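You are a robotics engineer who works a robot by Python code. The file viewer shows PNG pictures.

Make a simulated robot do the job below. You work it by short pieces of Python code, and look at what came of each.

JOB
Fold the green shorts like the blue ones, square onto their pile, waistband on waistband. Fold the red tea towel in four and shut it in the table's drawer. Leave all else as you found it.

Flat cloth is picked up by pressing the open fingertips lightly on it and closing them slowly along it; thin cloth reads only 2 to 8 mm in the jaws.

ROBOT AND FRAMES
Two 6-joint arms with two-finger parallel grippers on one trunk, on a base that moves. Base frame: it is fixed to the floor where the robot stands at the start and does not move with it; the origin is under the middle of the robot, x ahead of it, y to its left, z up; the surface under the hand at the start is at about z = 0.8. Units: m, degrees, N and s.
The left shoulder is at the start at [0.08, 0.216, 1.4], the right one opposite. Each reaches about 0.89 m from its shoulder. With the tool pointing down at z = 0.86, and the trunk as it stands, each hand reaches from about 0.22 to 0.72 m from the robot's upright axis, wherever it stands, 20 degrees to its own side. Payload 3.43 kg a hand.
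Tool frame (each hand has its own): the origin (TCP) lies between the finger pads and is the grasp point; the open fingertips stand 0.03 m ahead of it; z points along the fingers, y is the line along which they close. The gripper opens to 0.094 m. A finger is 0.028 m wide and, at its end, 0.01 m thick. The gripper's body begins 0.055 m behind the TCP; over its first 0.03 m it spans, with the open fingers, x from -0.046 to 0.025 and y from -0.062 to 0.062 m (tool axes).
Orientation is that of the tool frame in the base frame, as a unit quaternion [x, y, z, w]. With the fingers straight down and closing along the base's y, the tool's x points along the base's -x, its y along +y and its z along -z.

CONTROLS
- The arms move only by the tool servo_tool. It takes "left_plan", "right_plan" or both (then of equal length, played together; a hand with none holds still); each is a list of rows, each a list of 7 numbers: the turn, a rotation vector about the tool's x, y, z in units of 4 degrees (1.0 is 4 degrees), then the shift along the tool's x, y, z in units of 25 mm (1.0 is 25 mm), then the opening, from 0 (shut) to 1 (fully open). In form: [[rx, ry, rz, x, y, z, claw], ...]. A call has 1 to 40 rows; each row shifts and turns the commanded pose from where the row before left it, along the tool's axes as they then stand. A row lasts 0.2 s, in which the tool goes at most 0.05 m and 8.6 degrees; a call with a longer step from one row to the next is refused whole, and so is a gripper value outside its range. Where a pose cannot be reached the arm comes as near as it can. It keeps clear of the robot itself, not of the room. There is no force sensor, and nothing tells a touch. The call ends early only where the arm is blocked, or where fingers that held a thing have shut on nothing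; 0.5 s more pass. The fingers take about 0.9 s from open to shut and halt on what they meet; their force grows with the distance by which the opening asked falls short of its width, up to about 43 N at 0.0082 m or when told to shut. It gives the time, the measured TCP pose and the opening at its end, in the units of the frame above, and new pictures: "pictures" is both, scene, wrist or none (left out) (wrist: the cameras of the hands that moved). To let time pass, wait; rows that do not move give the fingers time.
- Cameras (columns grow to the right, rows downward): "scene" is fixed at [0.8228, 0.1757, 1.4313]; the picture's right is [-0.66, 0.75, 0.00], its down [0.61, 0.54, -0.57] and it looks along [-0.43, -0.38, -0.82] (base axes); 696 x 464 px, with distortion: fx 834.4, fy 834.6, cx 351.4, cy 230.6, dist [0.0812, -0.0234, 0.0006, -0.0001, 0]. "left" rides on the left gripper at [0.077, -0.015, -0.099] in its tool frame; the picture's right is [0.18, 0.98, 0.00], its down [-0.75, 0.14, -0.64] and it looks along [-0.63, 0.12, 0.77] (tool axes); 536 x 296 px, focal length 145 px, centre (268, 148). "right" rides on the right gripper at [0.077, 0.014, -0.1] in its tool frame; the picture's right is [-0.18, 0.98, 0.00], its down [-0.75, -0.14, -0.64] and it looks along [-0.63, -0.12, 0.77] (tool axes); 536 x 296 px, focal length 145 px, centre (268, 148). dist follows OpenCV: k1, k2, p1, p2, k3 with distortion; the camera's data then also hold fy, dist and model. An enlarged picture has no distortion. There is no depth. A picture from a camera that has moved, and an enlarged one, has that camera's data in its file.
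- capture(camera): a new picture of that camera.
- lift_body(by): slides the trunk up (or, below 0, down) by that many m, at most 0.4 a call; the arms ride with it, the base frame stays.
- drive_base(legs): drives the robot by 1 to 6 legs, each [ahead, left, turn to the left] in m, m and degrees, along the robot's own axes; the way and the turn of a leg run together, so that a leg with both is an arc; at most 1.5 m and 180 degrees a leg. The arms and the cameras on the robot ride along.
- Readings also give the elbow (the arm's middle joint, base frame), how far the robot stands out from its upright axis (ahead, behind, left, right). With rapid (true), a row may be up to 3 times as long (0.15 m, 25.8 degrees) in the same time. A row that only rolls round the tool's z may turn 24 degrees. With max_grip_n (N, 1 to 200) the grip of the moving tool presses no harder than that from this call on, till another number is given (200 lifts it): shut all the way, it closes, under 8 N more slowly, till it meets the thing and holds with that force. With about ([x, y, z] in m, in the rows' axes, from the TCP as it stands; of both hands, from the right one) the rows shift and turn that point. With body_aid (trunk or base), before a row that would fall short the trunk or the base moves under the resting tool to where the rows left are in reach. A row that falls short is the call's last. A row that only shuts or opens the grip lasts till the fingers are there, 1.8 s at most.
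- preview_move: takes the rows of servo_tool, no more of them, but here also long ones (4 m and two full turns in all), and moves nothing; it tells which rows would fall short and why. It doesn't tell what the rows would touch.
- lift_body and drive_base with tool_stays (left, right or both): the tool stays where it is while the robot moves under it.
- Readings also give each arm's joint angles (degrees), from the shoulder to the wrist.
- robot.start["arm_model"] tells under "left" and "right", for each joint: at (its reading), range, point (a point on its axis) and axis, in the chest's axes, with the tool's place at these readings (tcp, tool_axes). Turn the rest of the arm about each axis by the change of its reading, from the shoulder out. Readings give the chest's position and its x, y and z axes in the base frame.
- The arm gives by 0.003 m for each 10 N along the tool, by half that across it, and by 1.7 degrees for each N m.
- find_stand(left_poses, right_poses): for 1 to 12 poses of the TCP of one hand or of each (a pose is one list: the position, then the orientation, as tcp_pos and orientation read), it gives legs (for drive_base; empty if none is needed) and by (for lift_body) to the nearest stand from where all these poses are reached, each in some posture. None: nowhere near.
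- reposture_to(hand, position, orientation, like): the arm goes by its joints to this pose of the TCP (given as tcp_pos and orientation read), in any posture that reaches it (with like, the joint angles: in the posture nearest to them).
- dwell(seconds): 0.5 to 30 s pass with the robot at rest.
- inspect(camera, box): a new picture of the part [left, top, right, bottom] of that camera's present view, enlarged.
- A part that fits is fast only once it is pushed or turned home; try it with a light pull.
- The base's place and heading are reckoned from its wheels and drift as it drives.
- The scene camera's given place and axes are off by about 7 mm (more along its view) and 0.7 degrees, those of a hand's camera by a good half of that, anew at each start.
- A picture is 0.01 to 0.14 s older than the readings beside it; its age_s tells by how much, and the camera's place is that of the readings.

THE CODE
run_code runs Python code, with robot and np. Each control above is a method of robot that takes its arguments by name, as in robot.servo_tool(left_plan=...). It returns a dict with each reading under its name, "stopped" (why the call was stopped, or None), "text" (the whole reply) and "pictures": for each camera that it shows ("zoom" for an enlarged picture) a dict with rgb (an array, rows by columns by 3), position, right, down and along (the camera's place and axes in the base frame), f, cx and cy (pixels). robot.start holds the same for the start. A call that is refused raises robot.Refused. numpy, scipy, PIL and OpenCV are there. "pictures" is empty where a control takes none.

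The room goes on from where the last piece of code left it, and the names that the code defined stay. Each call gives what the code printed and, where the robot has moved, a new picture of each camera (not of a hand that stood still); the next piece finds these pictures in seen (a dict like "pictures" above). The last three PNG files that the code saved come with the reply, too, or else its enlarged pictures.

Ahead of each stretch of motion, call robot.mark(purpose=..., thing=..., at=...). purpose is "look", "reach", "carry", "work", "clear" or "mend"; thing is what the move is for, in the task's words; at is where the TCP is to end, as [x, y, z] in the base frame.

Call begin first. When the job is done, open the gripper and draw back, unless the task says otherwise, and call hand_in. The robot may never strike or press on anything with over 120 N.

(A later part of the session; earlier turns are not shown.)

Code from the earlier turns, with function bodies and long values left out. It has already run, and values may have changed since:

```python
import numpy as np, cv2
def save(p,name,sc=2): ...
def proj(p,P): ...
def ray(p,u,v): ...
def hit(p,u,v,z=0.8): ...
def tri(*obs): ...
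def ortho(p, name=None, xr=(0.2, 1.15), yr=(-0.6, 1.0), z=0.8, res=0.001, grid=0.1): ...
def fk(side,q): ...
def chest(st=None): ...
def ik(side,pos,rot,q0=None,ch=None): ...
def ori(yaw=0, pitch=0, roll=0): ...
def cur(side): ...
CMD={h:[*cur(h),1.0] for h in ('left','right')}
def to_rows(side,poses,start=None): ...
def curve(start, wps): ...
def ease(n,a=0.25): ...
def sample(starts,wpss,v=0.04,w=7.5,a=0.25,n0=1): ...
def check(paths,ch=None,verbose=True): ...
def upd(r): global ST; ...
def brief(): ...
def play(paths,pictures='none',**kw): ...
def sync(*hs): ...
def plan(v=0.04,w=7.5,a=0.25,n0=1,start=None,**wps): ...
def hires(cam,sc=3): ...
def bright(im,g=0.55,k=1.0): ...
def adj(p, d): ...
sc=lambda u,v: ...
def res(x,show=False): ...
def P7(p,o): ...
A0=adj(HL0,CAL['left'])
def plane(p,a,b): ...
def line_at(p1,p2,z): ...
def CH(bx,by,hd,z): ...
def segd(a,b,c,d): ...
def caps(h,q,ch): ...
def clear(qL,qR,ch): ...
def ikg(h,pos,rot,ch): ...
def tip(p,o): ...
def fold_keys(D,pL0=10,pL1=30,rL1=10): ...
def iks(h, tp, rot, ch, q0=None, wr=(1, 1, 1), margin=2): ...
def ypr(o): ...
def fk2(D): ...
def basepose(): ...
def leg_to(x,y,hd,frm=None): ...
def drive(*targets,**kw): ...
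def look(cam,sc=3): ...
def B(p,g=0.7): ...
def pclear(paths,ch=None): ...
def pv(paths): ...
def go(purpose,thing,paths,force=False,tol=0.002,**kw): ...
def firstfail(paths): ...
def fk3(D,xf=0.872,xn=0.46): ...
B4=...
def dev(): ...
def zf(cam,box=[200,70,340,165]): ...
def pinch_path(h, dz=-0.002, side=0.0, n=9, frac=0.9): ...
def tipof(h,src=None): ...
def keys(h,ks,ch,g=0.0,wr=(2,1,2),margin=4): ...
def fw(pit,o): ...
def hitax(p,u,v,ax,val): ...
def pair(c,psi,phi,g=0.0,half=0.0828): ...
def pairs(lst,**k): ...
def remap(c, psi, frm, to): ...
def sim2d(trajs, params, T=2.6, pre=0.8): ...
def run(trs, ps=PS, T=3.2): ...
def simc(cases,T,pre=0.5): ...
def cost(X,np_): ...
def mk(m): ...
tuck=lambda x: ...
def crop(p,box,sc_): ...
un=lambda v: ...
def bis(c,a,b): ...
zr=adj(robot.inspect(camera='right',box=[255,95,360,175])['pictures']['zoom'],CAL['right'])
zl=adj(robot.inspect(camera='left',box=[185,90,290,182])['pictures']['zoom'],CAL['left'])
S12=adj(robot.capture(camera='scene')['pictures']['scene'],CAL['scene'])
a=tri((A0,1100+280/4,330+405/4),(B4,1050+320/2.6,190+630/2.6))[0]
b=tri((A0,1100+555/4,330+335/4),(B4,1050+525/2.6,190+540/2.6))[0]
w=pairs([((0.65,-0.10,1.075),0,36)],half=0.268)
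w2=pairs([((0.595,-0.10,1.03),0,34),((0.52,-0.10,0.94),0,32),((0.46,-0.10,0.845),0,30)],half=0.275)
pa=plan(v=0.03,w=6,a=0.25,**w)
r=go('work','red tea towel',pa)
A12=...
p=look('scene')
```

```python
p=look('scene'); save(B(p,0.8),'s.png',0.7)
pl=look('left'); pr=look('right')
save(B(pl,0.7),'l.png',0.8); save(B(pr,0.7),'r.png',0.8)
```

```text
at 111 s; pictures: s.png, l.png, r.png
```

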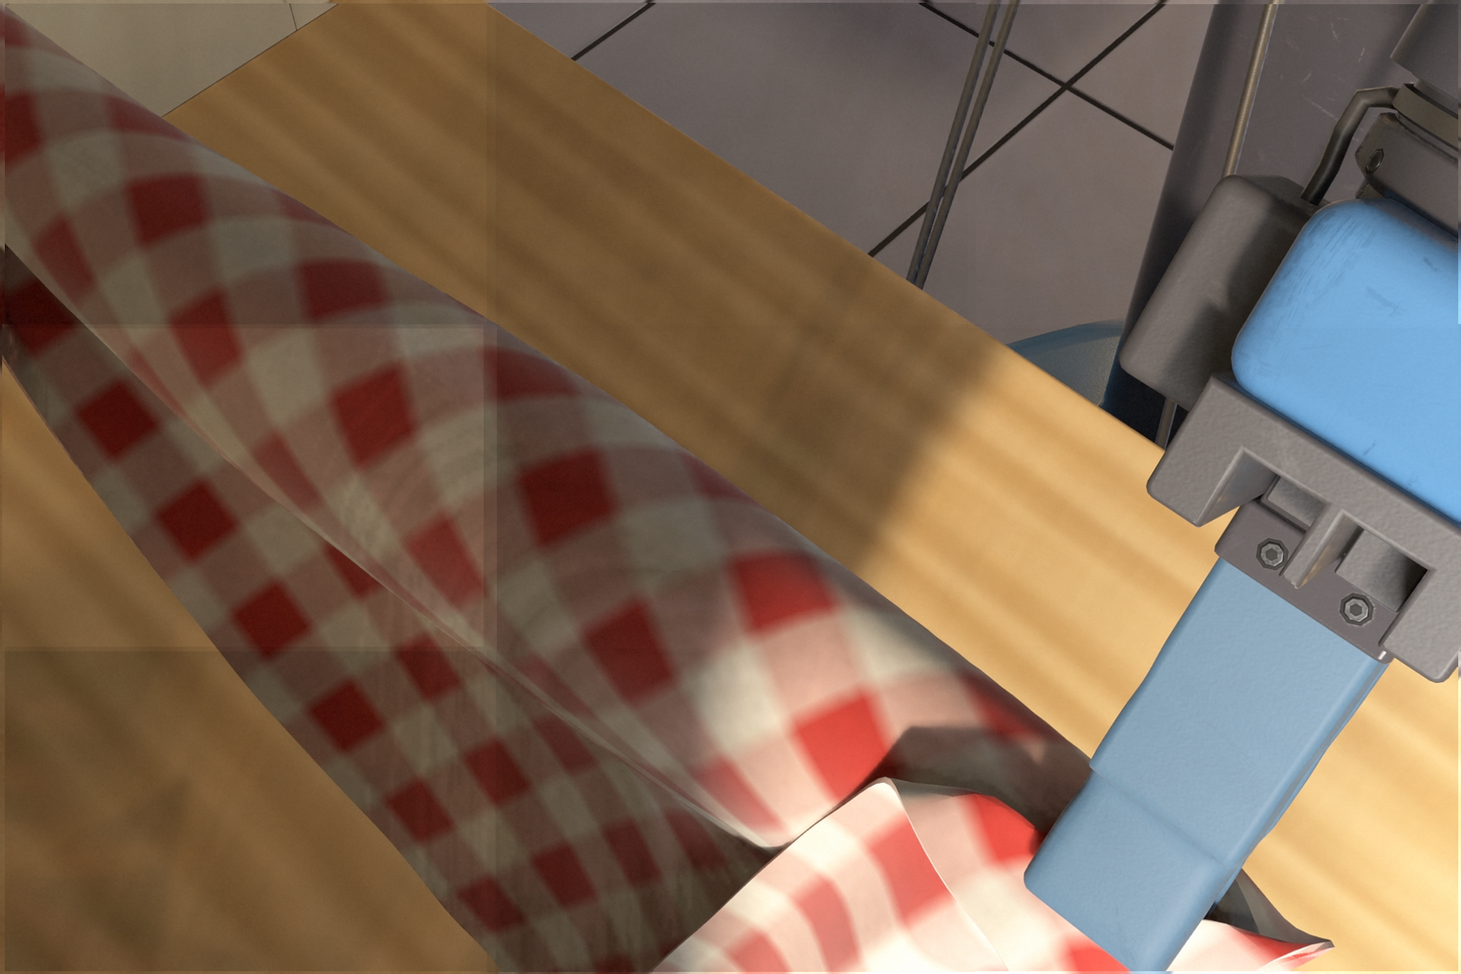

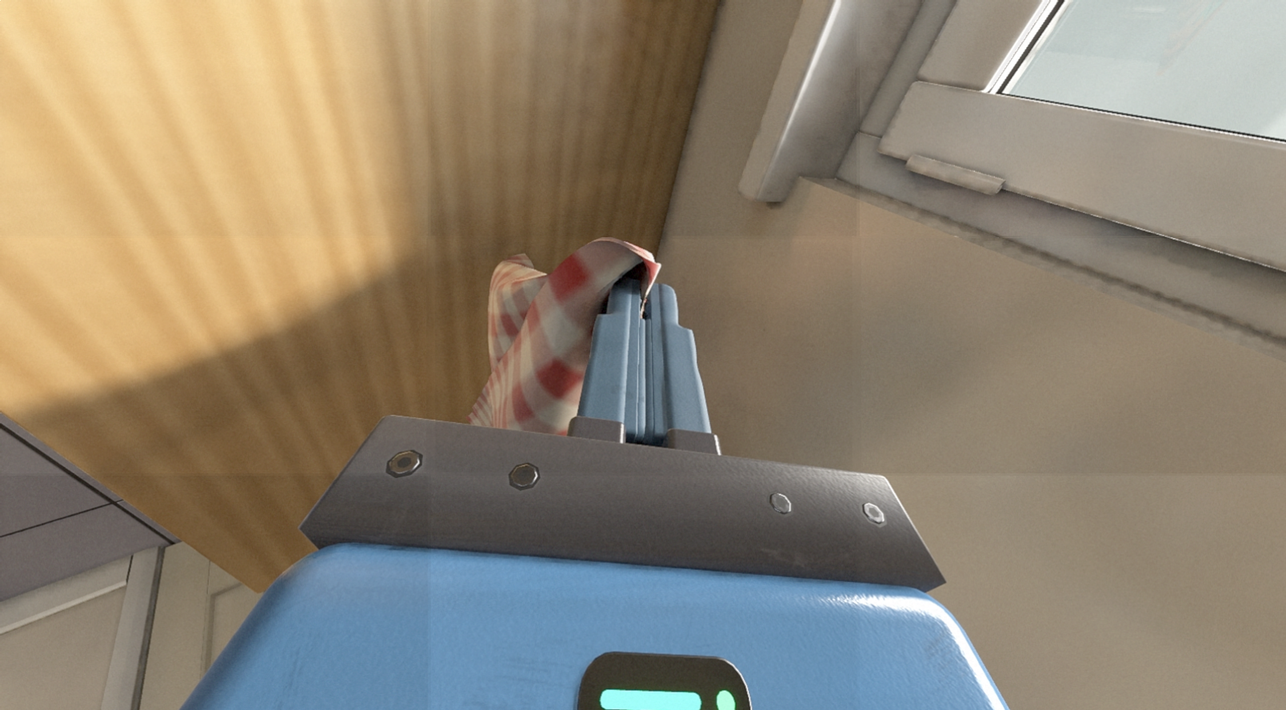

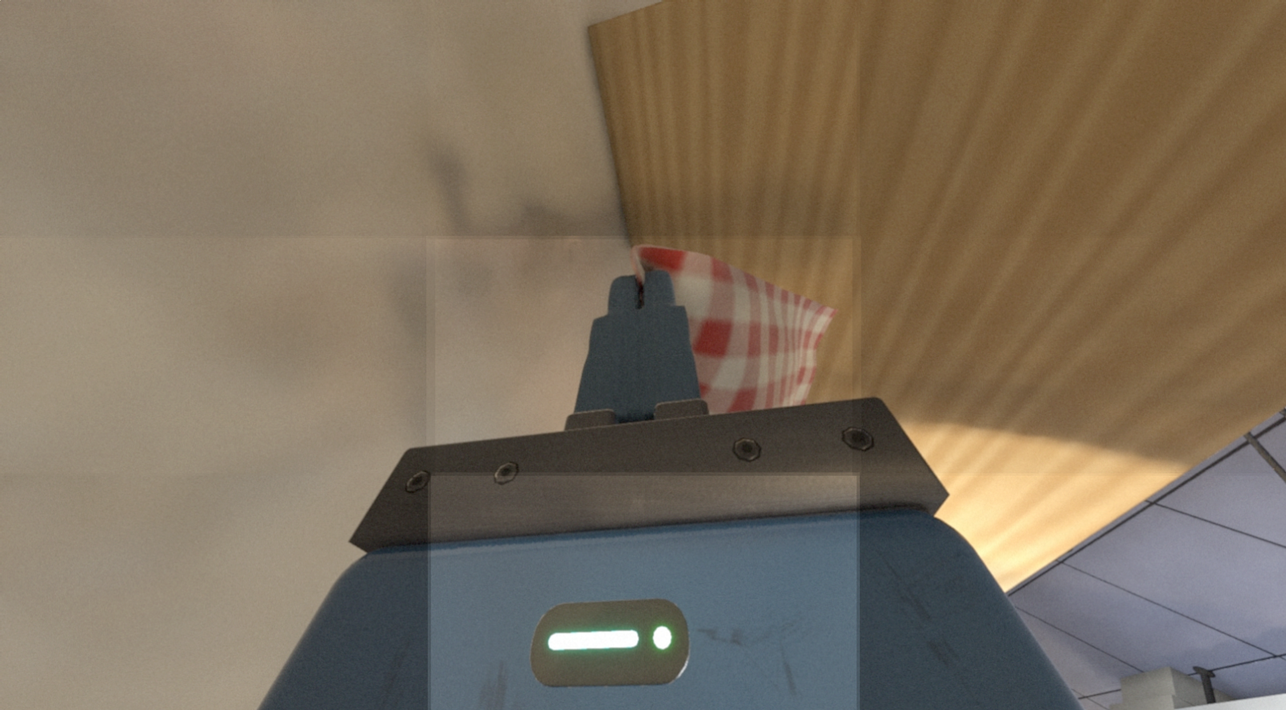

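```python
def P2(lst,y=-0.10,g=0.0):
    ps=[pair((x,y,z),0,phi,g=g,half=hf) for x,z,phi,hf in lst]; return {h:[p[h] for p in ps] for h in('left','right')}
wp=P2([(0.65,1.075,34,.268),(0.60,1.03,27,.275),(0.535,0.94,17,.275),(0.48,0.845,8,.275)])
paths=plan(v=0.03,**wp)
check(paths); pclear(paths); pv(paths)
```

```text
left 14 rows err 0.0000 at 3 qmin [   3.  -13.  121.    1. -113.  -98.] qmax [   8.   20.  133.    4. -100.  -92.] elbow zmin 1.011 dq 3.0
right 14 rows err 0.0000 at 3 qmin [  10.  -12.  120.    2. -113. -106.] qmax [  17.   20.  132.    7. -101.  -95.] elbow zmin 1.011 dq 3.0
clearance min 0.304 at 13
preview: every row is in reach
at 111 s; pictures: scene
```

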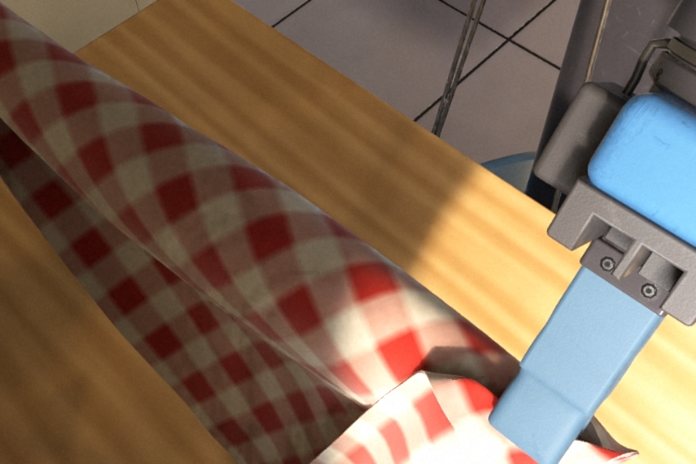

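```python
r=go('work','red tea towel',paths)
p=look('scene'); save(B(p,0.8),'s.png',0.6); ortho(B(p,0.8),'o.png',xr=(0.3,1.0),yr=(-0.5,0.35),z=0.802,res=0.0007)
```

```text
left 14 rows err 0.0000 at 3 qmin [   3.  -13.  121.    1. -113.  -98.] qmax [   8.   20.  133.    4. -100.  -92.] elbow zmin 1.011 dq 3.0
right 14 rows err 0.0000 at 3 qmin [  10.  -12.  120.    2. -113. -106.] qmax [  17.   20.  132.    7. -101.  -95.] elbow zmin 1.011 dq 3.0
clearance min 0.304 at 13
preview: every row is in reach
left [0.4763, 0.1753, 0.8731] [0.705, 0.706, 0.053, 0.052] w 0.0022 cmd [0.4758 0.175  0.8747] q [7.8, -12.8, 0.0, 120.8, 1.1, -99.5, -97.9]
right [0.476, -0.3761, 0.8734] [0.707, -0.704, 0.05, -0.049] w 0.002 cmd [ 0.4758 -0.375   0.8747] q [17.5, -11.7, 0.0, 119.9, 2.3, -100.4, -106.6]
base [0.0979, -0.0771, 0.4] chest [0.1015, -0.0802, 1.3748] out [0.42, 0.4, 0.36, 0.4] t 113.8
at 114 s; pictures: scene, right, left, s.png, o.png
```

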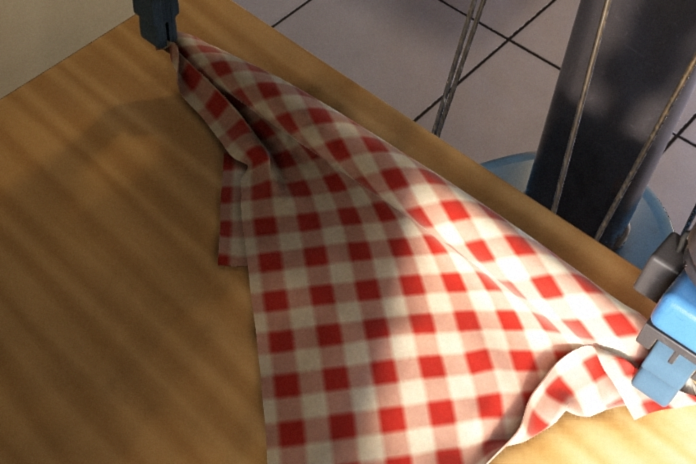

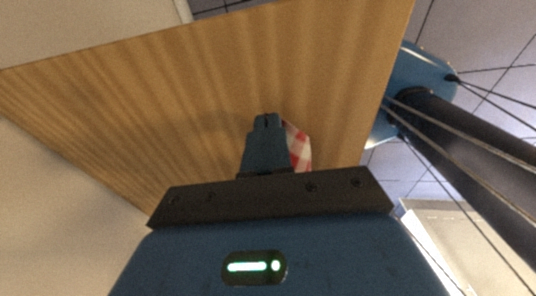

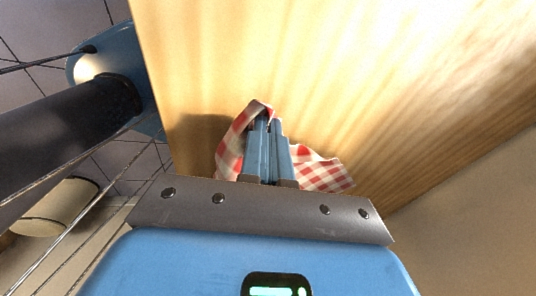

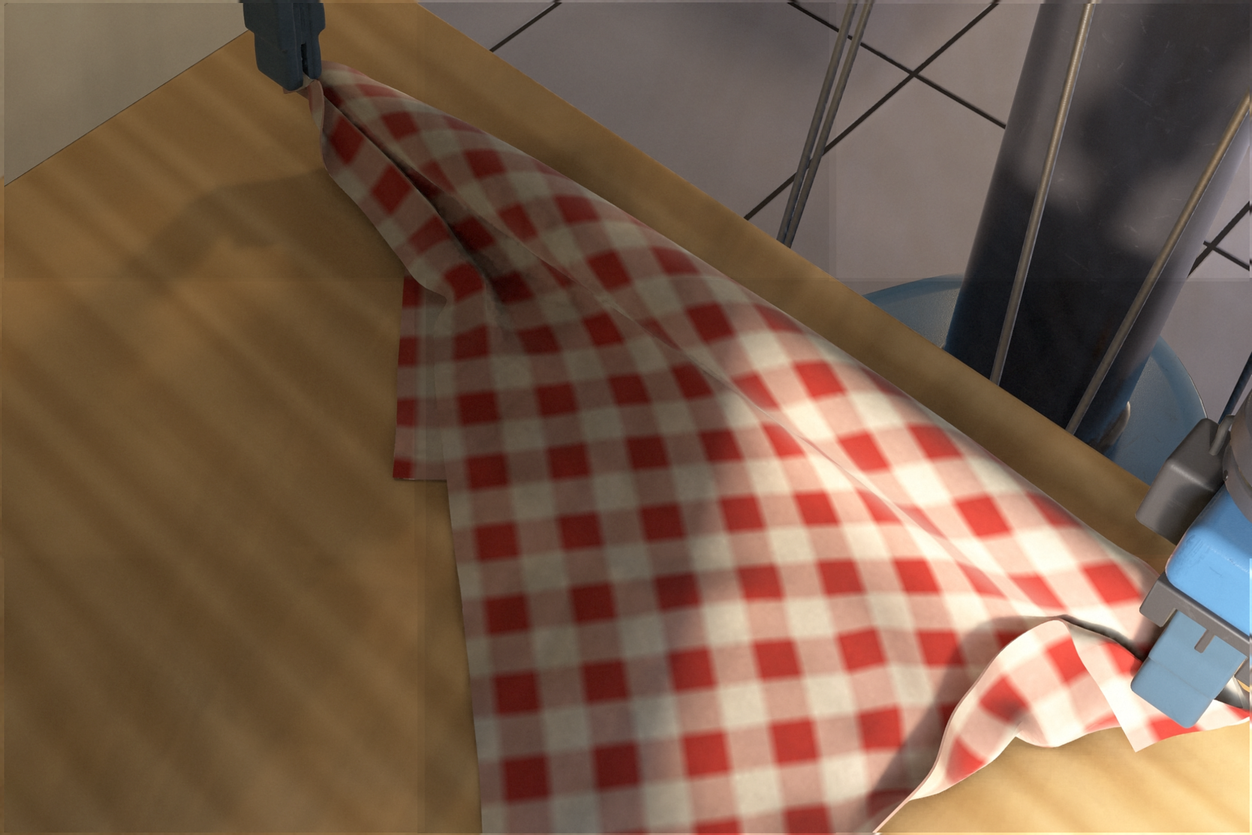

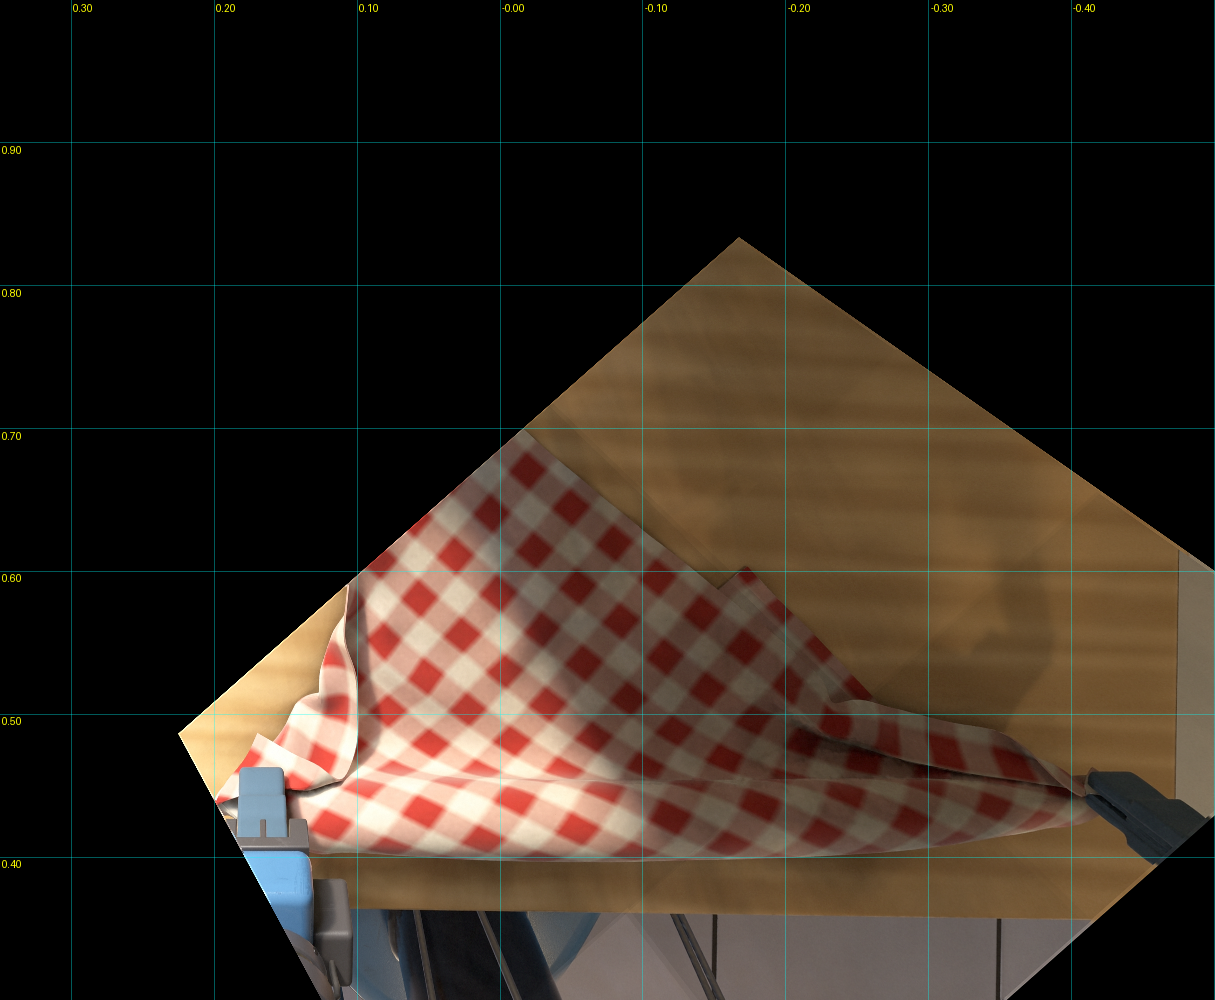

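```python
pl=look('left'); save(pl,'l.png',0.8)
a=ortho(B(p,0.8),None,xr=(0.55,0.85),yr=(-0.12,0.2),z=0.802,res=0.0004,grid=0.05)
ortho(pl,'ol.png',xr=(0.55,0.85),yr=(-0.12,0.2),z=0.802,res=0.0004,grid=0.05)
ortho(B(p,0.8),'os.png',xr=(0.55,0.85),yr=(-0.12,0.2),z=0.802,res=0.0004,grid=0.05)
```

```text
at 114 s; pictures: l.png, ol.png, os.png
```

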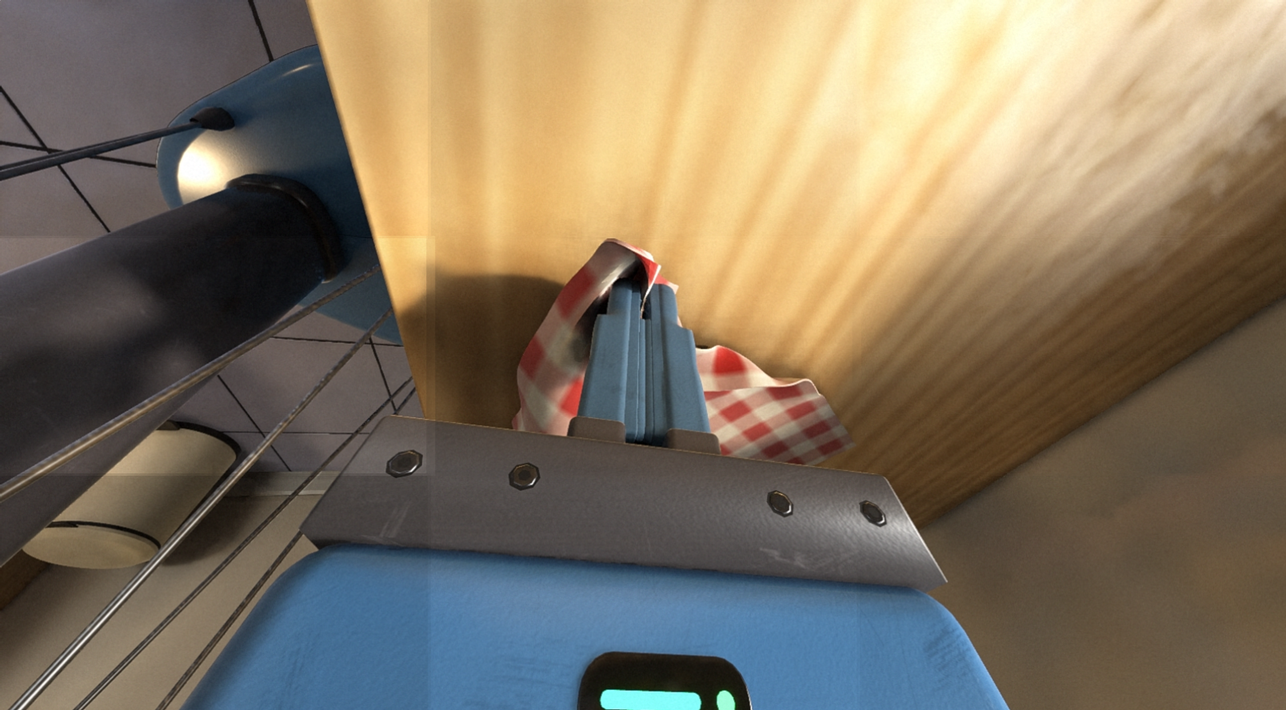

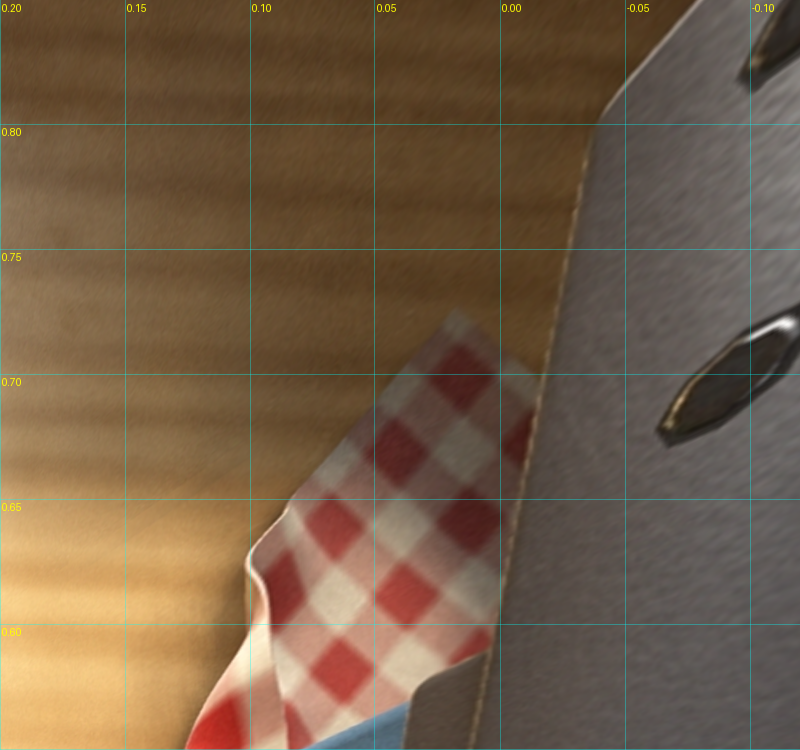

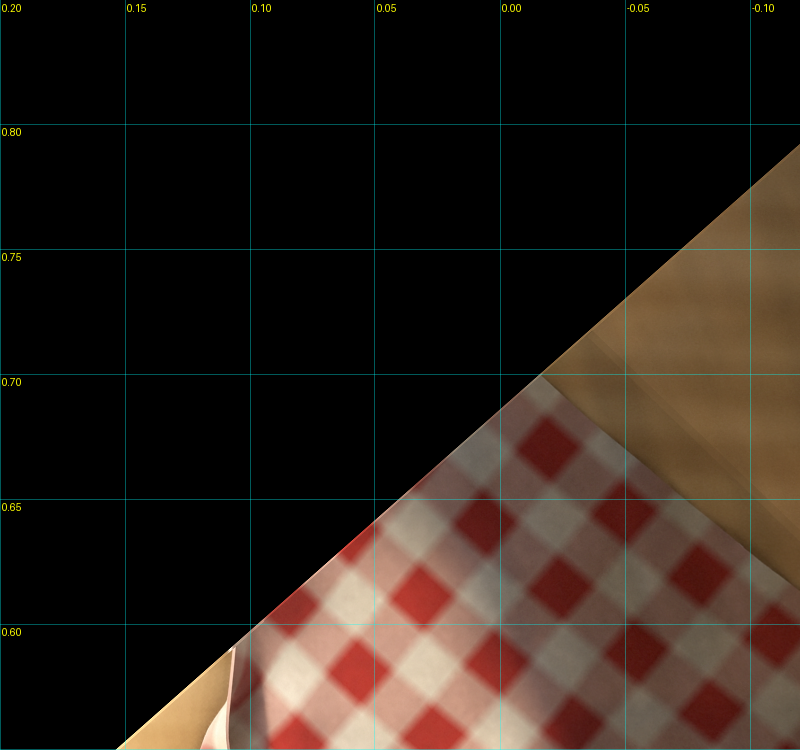

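```python
p0,o0,_=CMD['left']
oW=ori(-86.5)
rel=[(np.array(p0)+[0,0,-0.008],o0,0.15),(np.array(p0)+[0,0,-0.012],o0,0.38),(np.array(p0)+[0,0,-0.012],o0,0.38),(np.array(p0)+[0,0,-0.008],o0,0.38)]
st={'left':list(rel[-1]),'right':CMD['right']}
mv=plan(v=0.04,start=st,left=[(tip((0.50,0.172,0.885),fw(5,ori(-90))),fw(5,ori(-90)),0.38),(tip((0.63,0.07,0.885),oW),oW,0.38),(tip((0.697,0.012,0.825),oW),oW,0.38)])
paths={'left':rel+mv['left']}
r=go('reach','red tea towel corner',paths)
pl=look('left'); save(B(pl,0.7),'l.png',0.8)
ortho(B(pl,0.6),'ol.png',xr=(0.62,0.80),yr=(-0.08,0.12),z=0.802,res=0.00025,grid=0.02)
```

```text
left 16 rows err 0.0000 at 9 qmin [ -14.  -13.   63.   -0. -113.  -98.] qmax [  8.  30. 123.   1. -93. -73.] elbow zmin 1.011 dq 9.0
clearance min 0.304 at 1
preview: every row is in reach
left [0.6976, 0.0117, 0.8543] [0.687, 0.727, 0.001, 0.002] w 0.0352 cmd [0.697 0.012 0.855] q [-14.0, 29.8, 0.0, 63.4, 0.0, -92.9, -73.3]
right [0.4763, -0.3758, 0.874] [0.707, -0.704, 0.051, -0.049] w 0.002 cmd [ 0.4758 -0.375   0.8747] q [17.4, -11.7, 0.0, 120.1, 2.2, -100.5, -106.5]
base [0.0979, -0.0771, 0.4] chest [0.102, -0.0803, 1.3748] out [0.65, 0.4, 0.34, 0.4] t 117.8
at 118 s; pictures: scene, left, l.png, ol.png
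```

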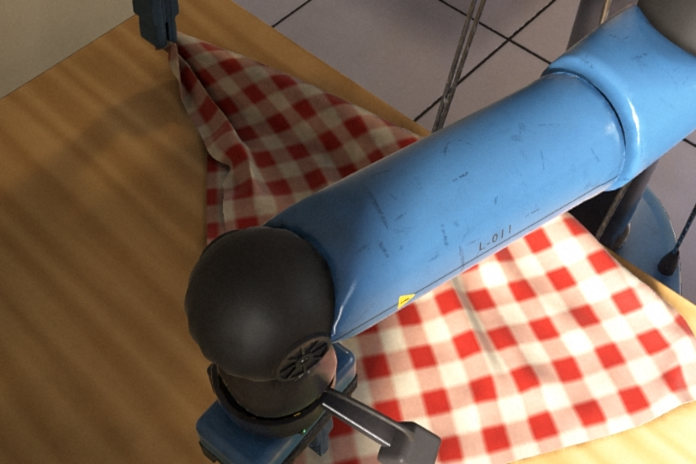

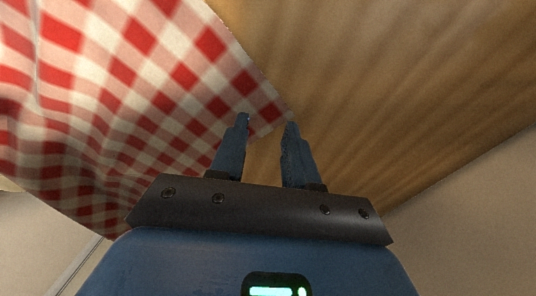

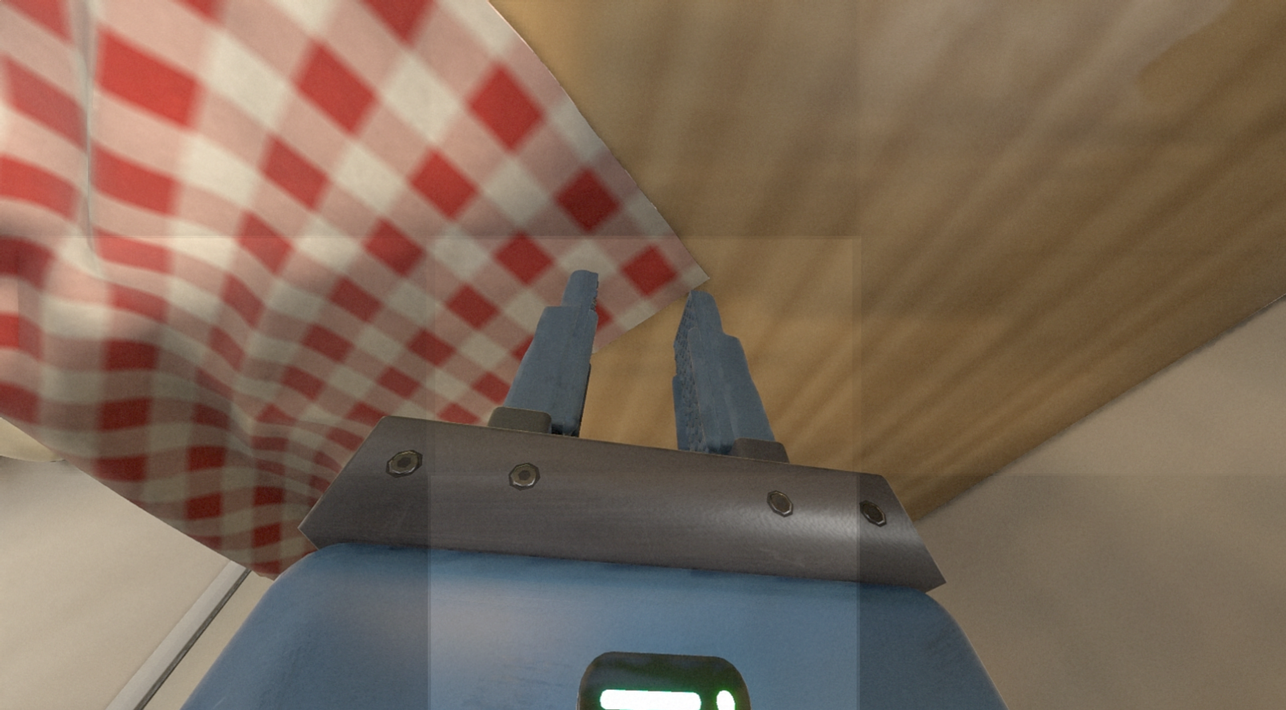

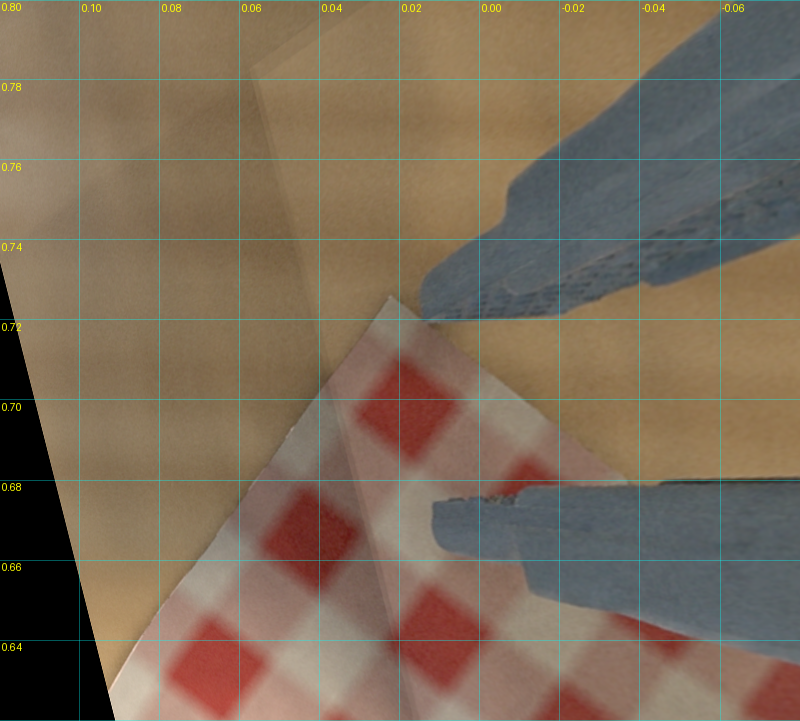

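```python
oW=ori(-83.5)
cW=np.array([0.6975,0.0185])
mv=plan(v=0.012,left=[(tip((*cW,0.812),oW),oW,0.38),(tip((*cW,0.8005),oW),oW,0.38)])
save_cmd=list(CMD['left']); CMD['left']=list(mv['left'][-1]); pp=pinch_path('left',dz=-0.0022); CMD['left']=save_cmd
r=go('reach','red tea towel corner',{'left':mv['left']+pp})
pl=look('left'); save(B(pl,0.7),'l.png',0.8)
```

```text
left 16 rows err 0.0000 at 2 qmin [-14.  30.  58.   0. -92. -72.] qmax [-13.  30.  62.   0. -88. -71.] elbow zmin 1.079 dq 2.0
clearance min 0.309 at 0
preview: every row is in reach
left [0.6988, 0.0178, 0.8316] [0.667, 0.745, 0.004, 0.002] w 0.001 cmd [0.6975 0.0185 0.8283] q [-13.4, 30.3, 0.0, 58.4, -0.3, -88.3, -70.7]
right [0.4757, -0.3759, 0.8743] [0.707, -0.704, 0.051, -0.049] w 0.002 cmd [ 0.4758 -0.375   0.8747] q [17.4, -11.7, 0.0, 120.1, 2.2, -100.5, -106.5]
base [0.0979, -0.0771, 0.4] chest [0.1009, -0.0804, 1.3748] out [0.65, 0.4, 0.34, 0.4] t 132.9
at 133 s; pictures: scene, left, l.png
```

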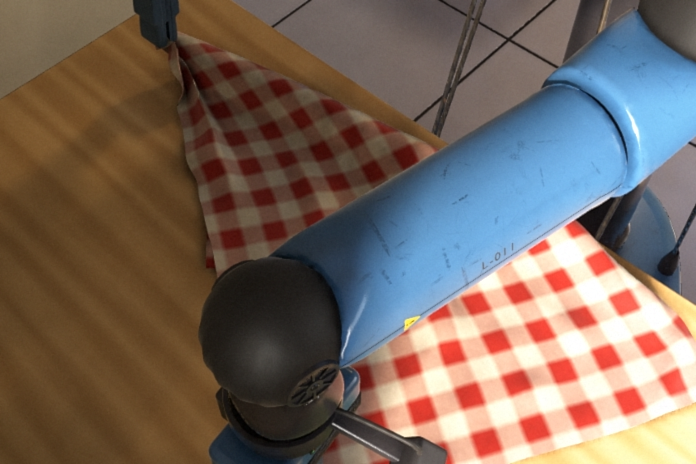

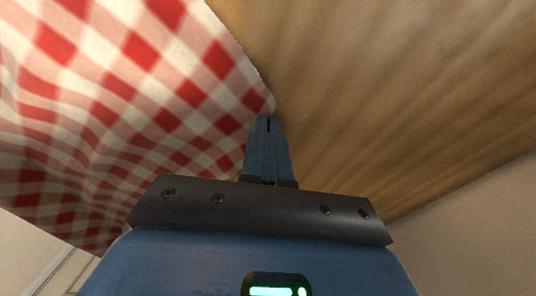

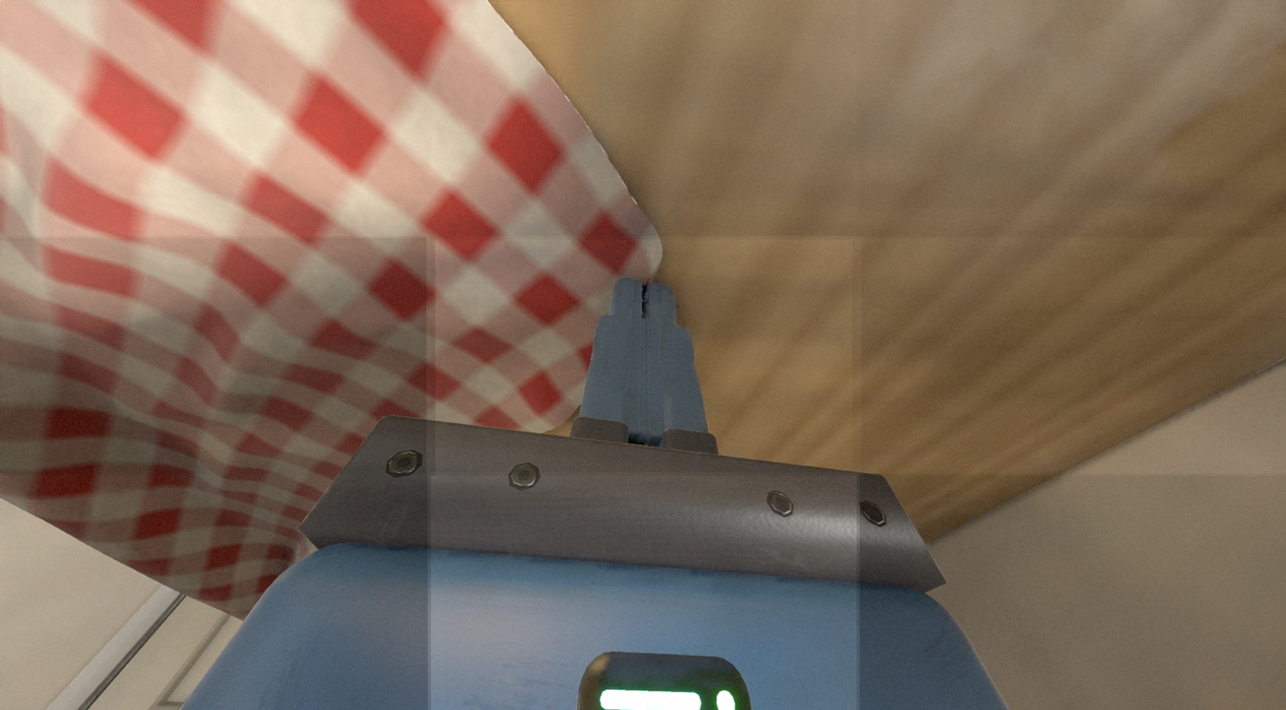

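```python
z=robot.inspect(camera='left',box=[230,85,310,140])['pictures']['zoom']; save(B(z,0.6),'z.png',1.5)
```

```text
at 133 s; pictures: z.png
```

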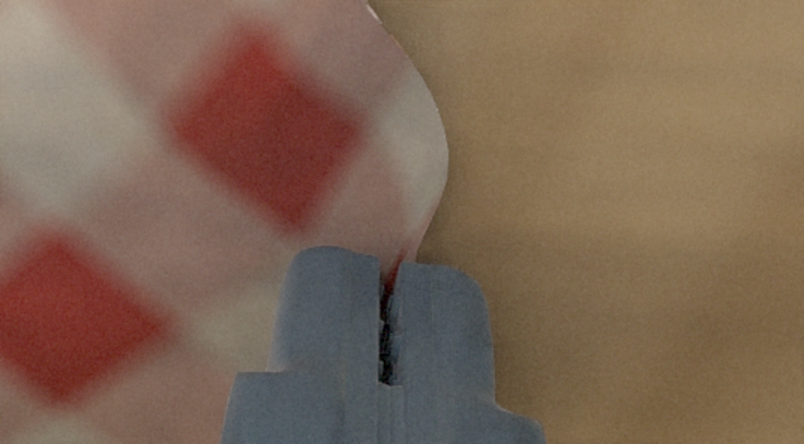

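```python
ch=chest()
L=[((0.695,0.022,0.84),ori(-84)),((0.685,0.075,0.97),fw(10,ori(-88))),((0.69,0.115,1.08),fw(28,ori(-90))),((0.70,0.128,1.16),fw(44,ori(-90)))]
Rr=[((0.488,-0.372,0.86),fw(9,ori(90))),((0.575,-0.355,0.975),fw(20,ori(90))),((0.66,-0.335,1.08),fw(33,ori(90))),((0.70,-0.328,1.16),fw(44,ori(90)))]
wp={'left':keys('left',L,ch),'right':keys('right',Rr,ch)}
paths=plan(v=0.03,**wp)
d=[np.linalg.norm((a[0]+a[1].apply([0,0,.03]))-(b[0]+b[1].apply([0,0,.03]))) for a,b in zip(paths['left'],paths['right'])]; print(np.round(d,3))
r=go('work','red tea towel',paths)
p=look('scene'); save(B(p,0.8),'s.png',0.6)
pl=look('left'); pr=look('right'); save(B(pl,0.7),'l.png',0.8); save(B(pr,0.7),'r.png',0.8)
```

```text
left [0.695 0.022 0.84 ] [-84   0   0] [-13.  29.  67.   0. -96. -72.] 0.0
  left [0.685 0.075 0.97 ] [-88   1  13] [  -8.   23.  101.   -2. -111.  -81.] 0.0
  left [0.69  0.115 1.08 ] [-90   0  32] [  -4.   21.  121.   -2. -111.  -88.] 0.0
  left [0.7   0.128 1.16 ] [-90   0  44] [  -2.   25.  129.   -1. -110.  -89.] 0.0
  right [ 0.488 -0.372  0.86 ] [90  0 -9] [  16.  -11.  122.    3. -102. -105.] 0.0
  right [ 0.575 -0.355  0.975] [ 90   0 -20] [  11.    2.  129.    4. -111.  -99.] 0.0
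  right [ 0.66  -0.335  1.08 ] [ 90   0 -34] [   7.   16.  129.    4. -111.  -94.] 0.0
  right [ 0.7   -0.328  1.16 ] [ 90   0 -44] [   6.   24.  130.    4. -110.  -92.] 0.0
[0.45  0.448 0.445 0.44  0.438 0.439 0.442 0.444 0.445 0.446 0.448 0.45
 0.452 0.454 0.455 0.456 0.456]
left 17 rows err 0.0000 at 13 qmin [ -13.   21.   60.   -2. -111.  -89.] qmax [ -2.  30. 129.   0. -90. -71.] elbow zmin 1.050 dq 8.0
right 17 rows err 0.0000 at 3 qmin [   6.  -11.  120.    2. -111. -106.] qmax [  17.   24.  130.    4. -101.  -92.] elbow zmin 1.011 dq 3.0
clearance min 0.309 at 0
preview: every row is in reach
left [0.6788, 0.1278, 1.1811] [0.655, 0.654, 0.266, 0.268] w 0.0005 cmd [0.6792 0.128  1.1816] q [-1.7, 24.1, 0.0, 129.7, -0.8, -109.4, -89.4]
right [0.679, -0.3286, 1.1806] [-0.655, 0.657, -0.266, 0.264] w 0.0022 cmd [ 0.6792 -0.328   1.1816] q [5.8, 24.1, 0.0, 129.9, 3.7, -110.0, -92.4]
base [0.0979, -0.0771, 0.4] chest [0.1021, -0.0804, 1.3748] out [0.61, 0.4, 0.34, 0.37] t 137.0
at 138 s; pictures: scene, right, left, s.png, l.png, r.png
```

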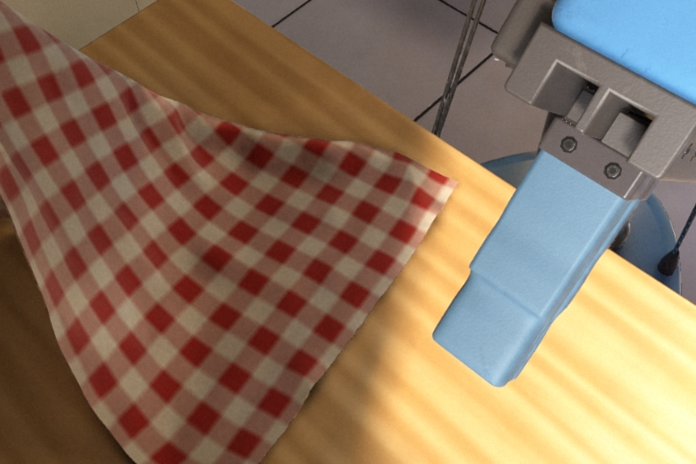

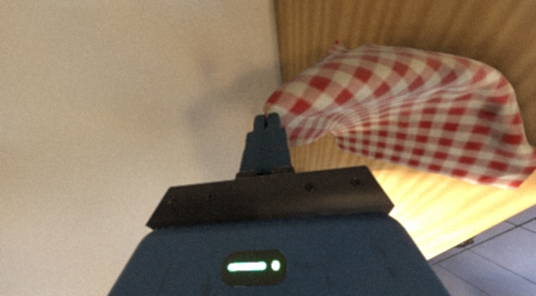

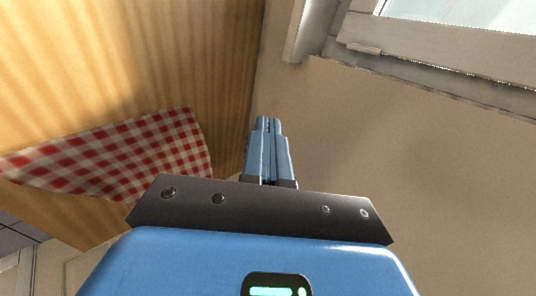

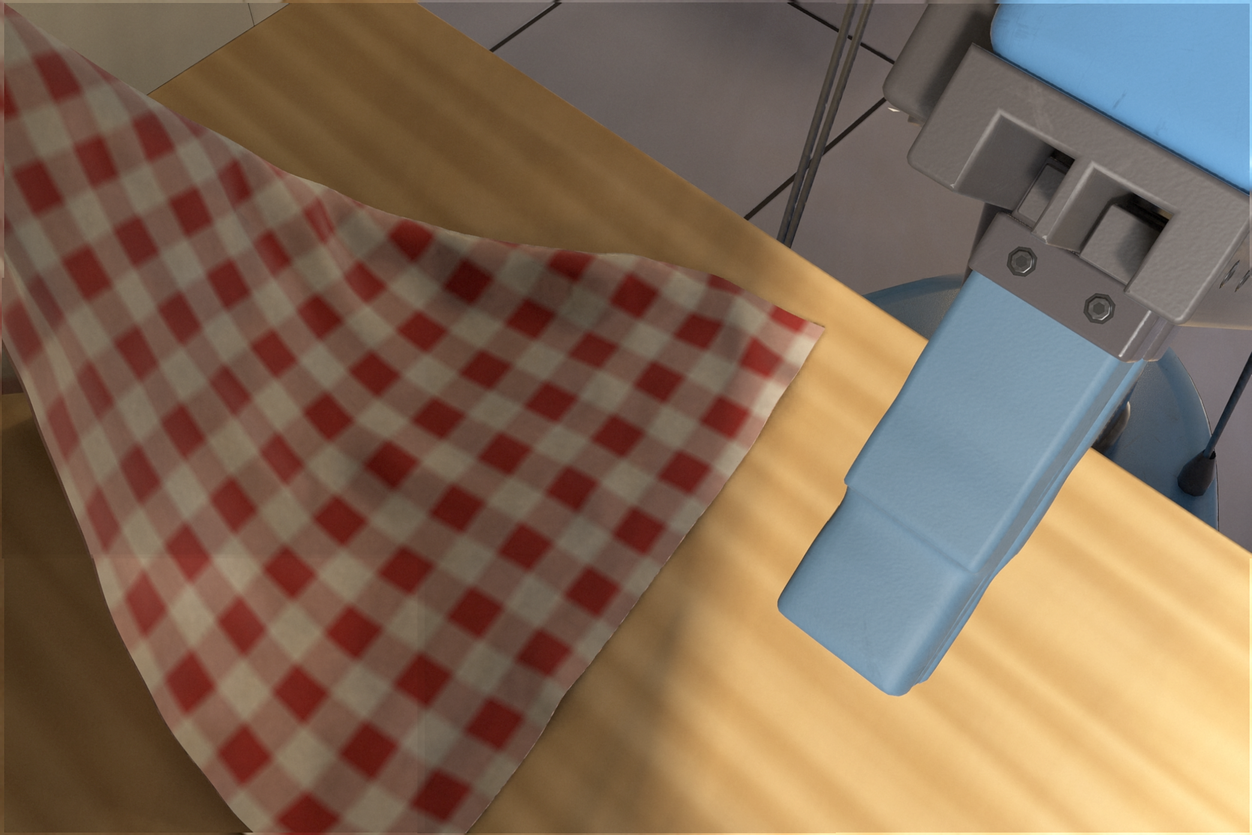

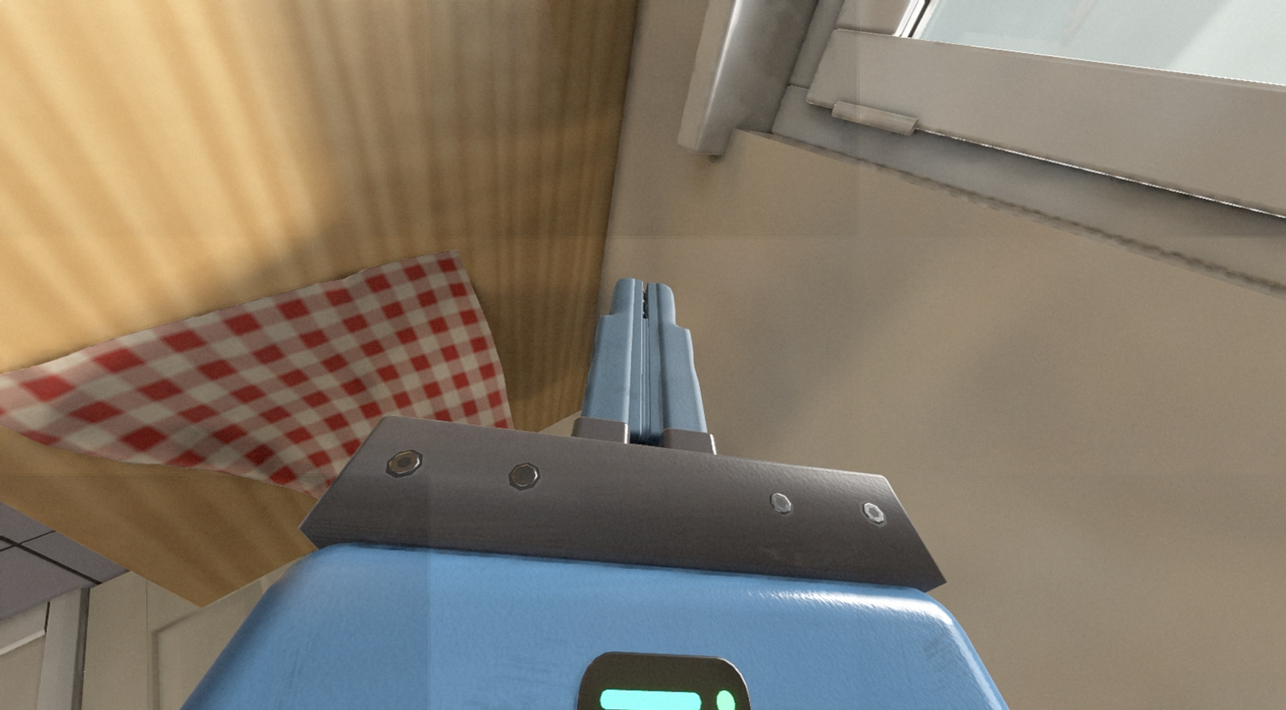

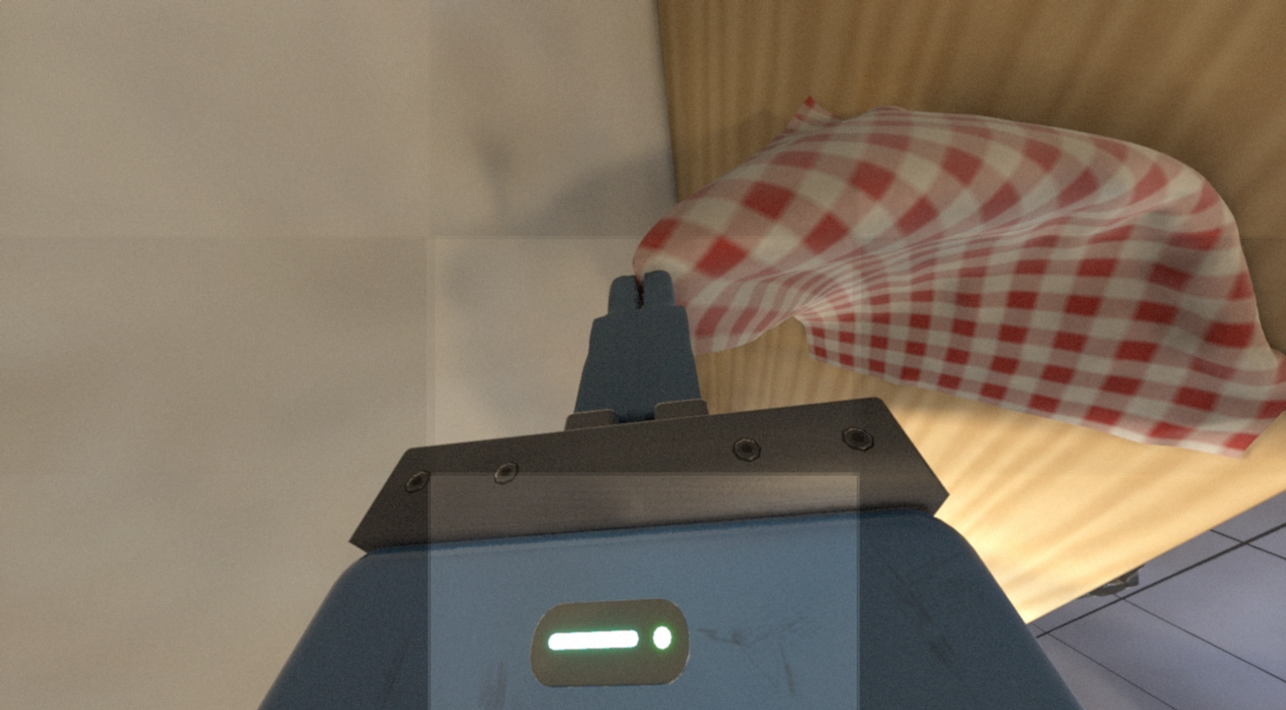

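```python
ortho(B(pl,0.7),'ol.png',xr=(0.35,0.9),yr=(-0.45,0.15),z=0.802,res=0.0007,grid=0.05)
ortho(B(pr,0.7),'or.png',xr=(0.35,0.9),yr=(-0.45,0.15),z=0.802,res=0.0007,grid=0.05)
ortho(B(p,0.7),'os.png',xr=(0.35,0.9),yr=(-0.45,0.15),z=0.802,res=0.0007,grid=0.05)
```

```text
at 138 s; pictures: ol.png, or.png, os.png
```

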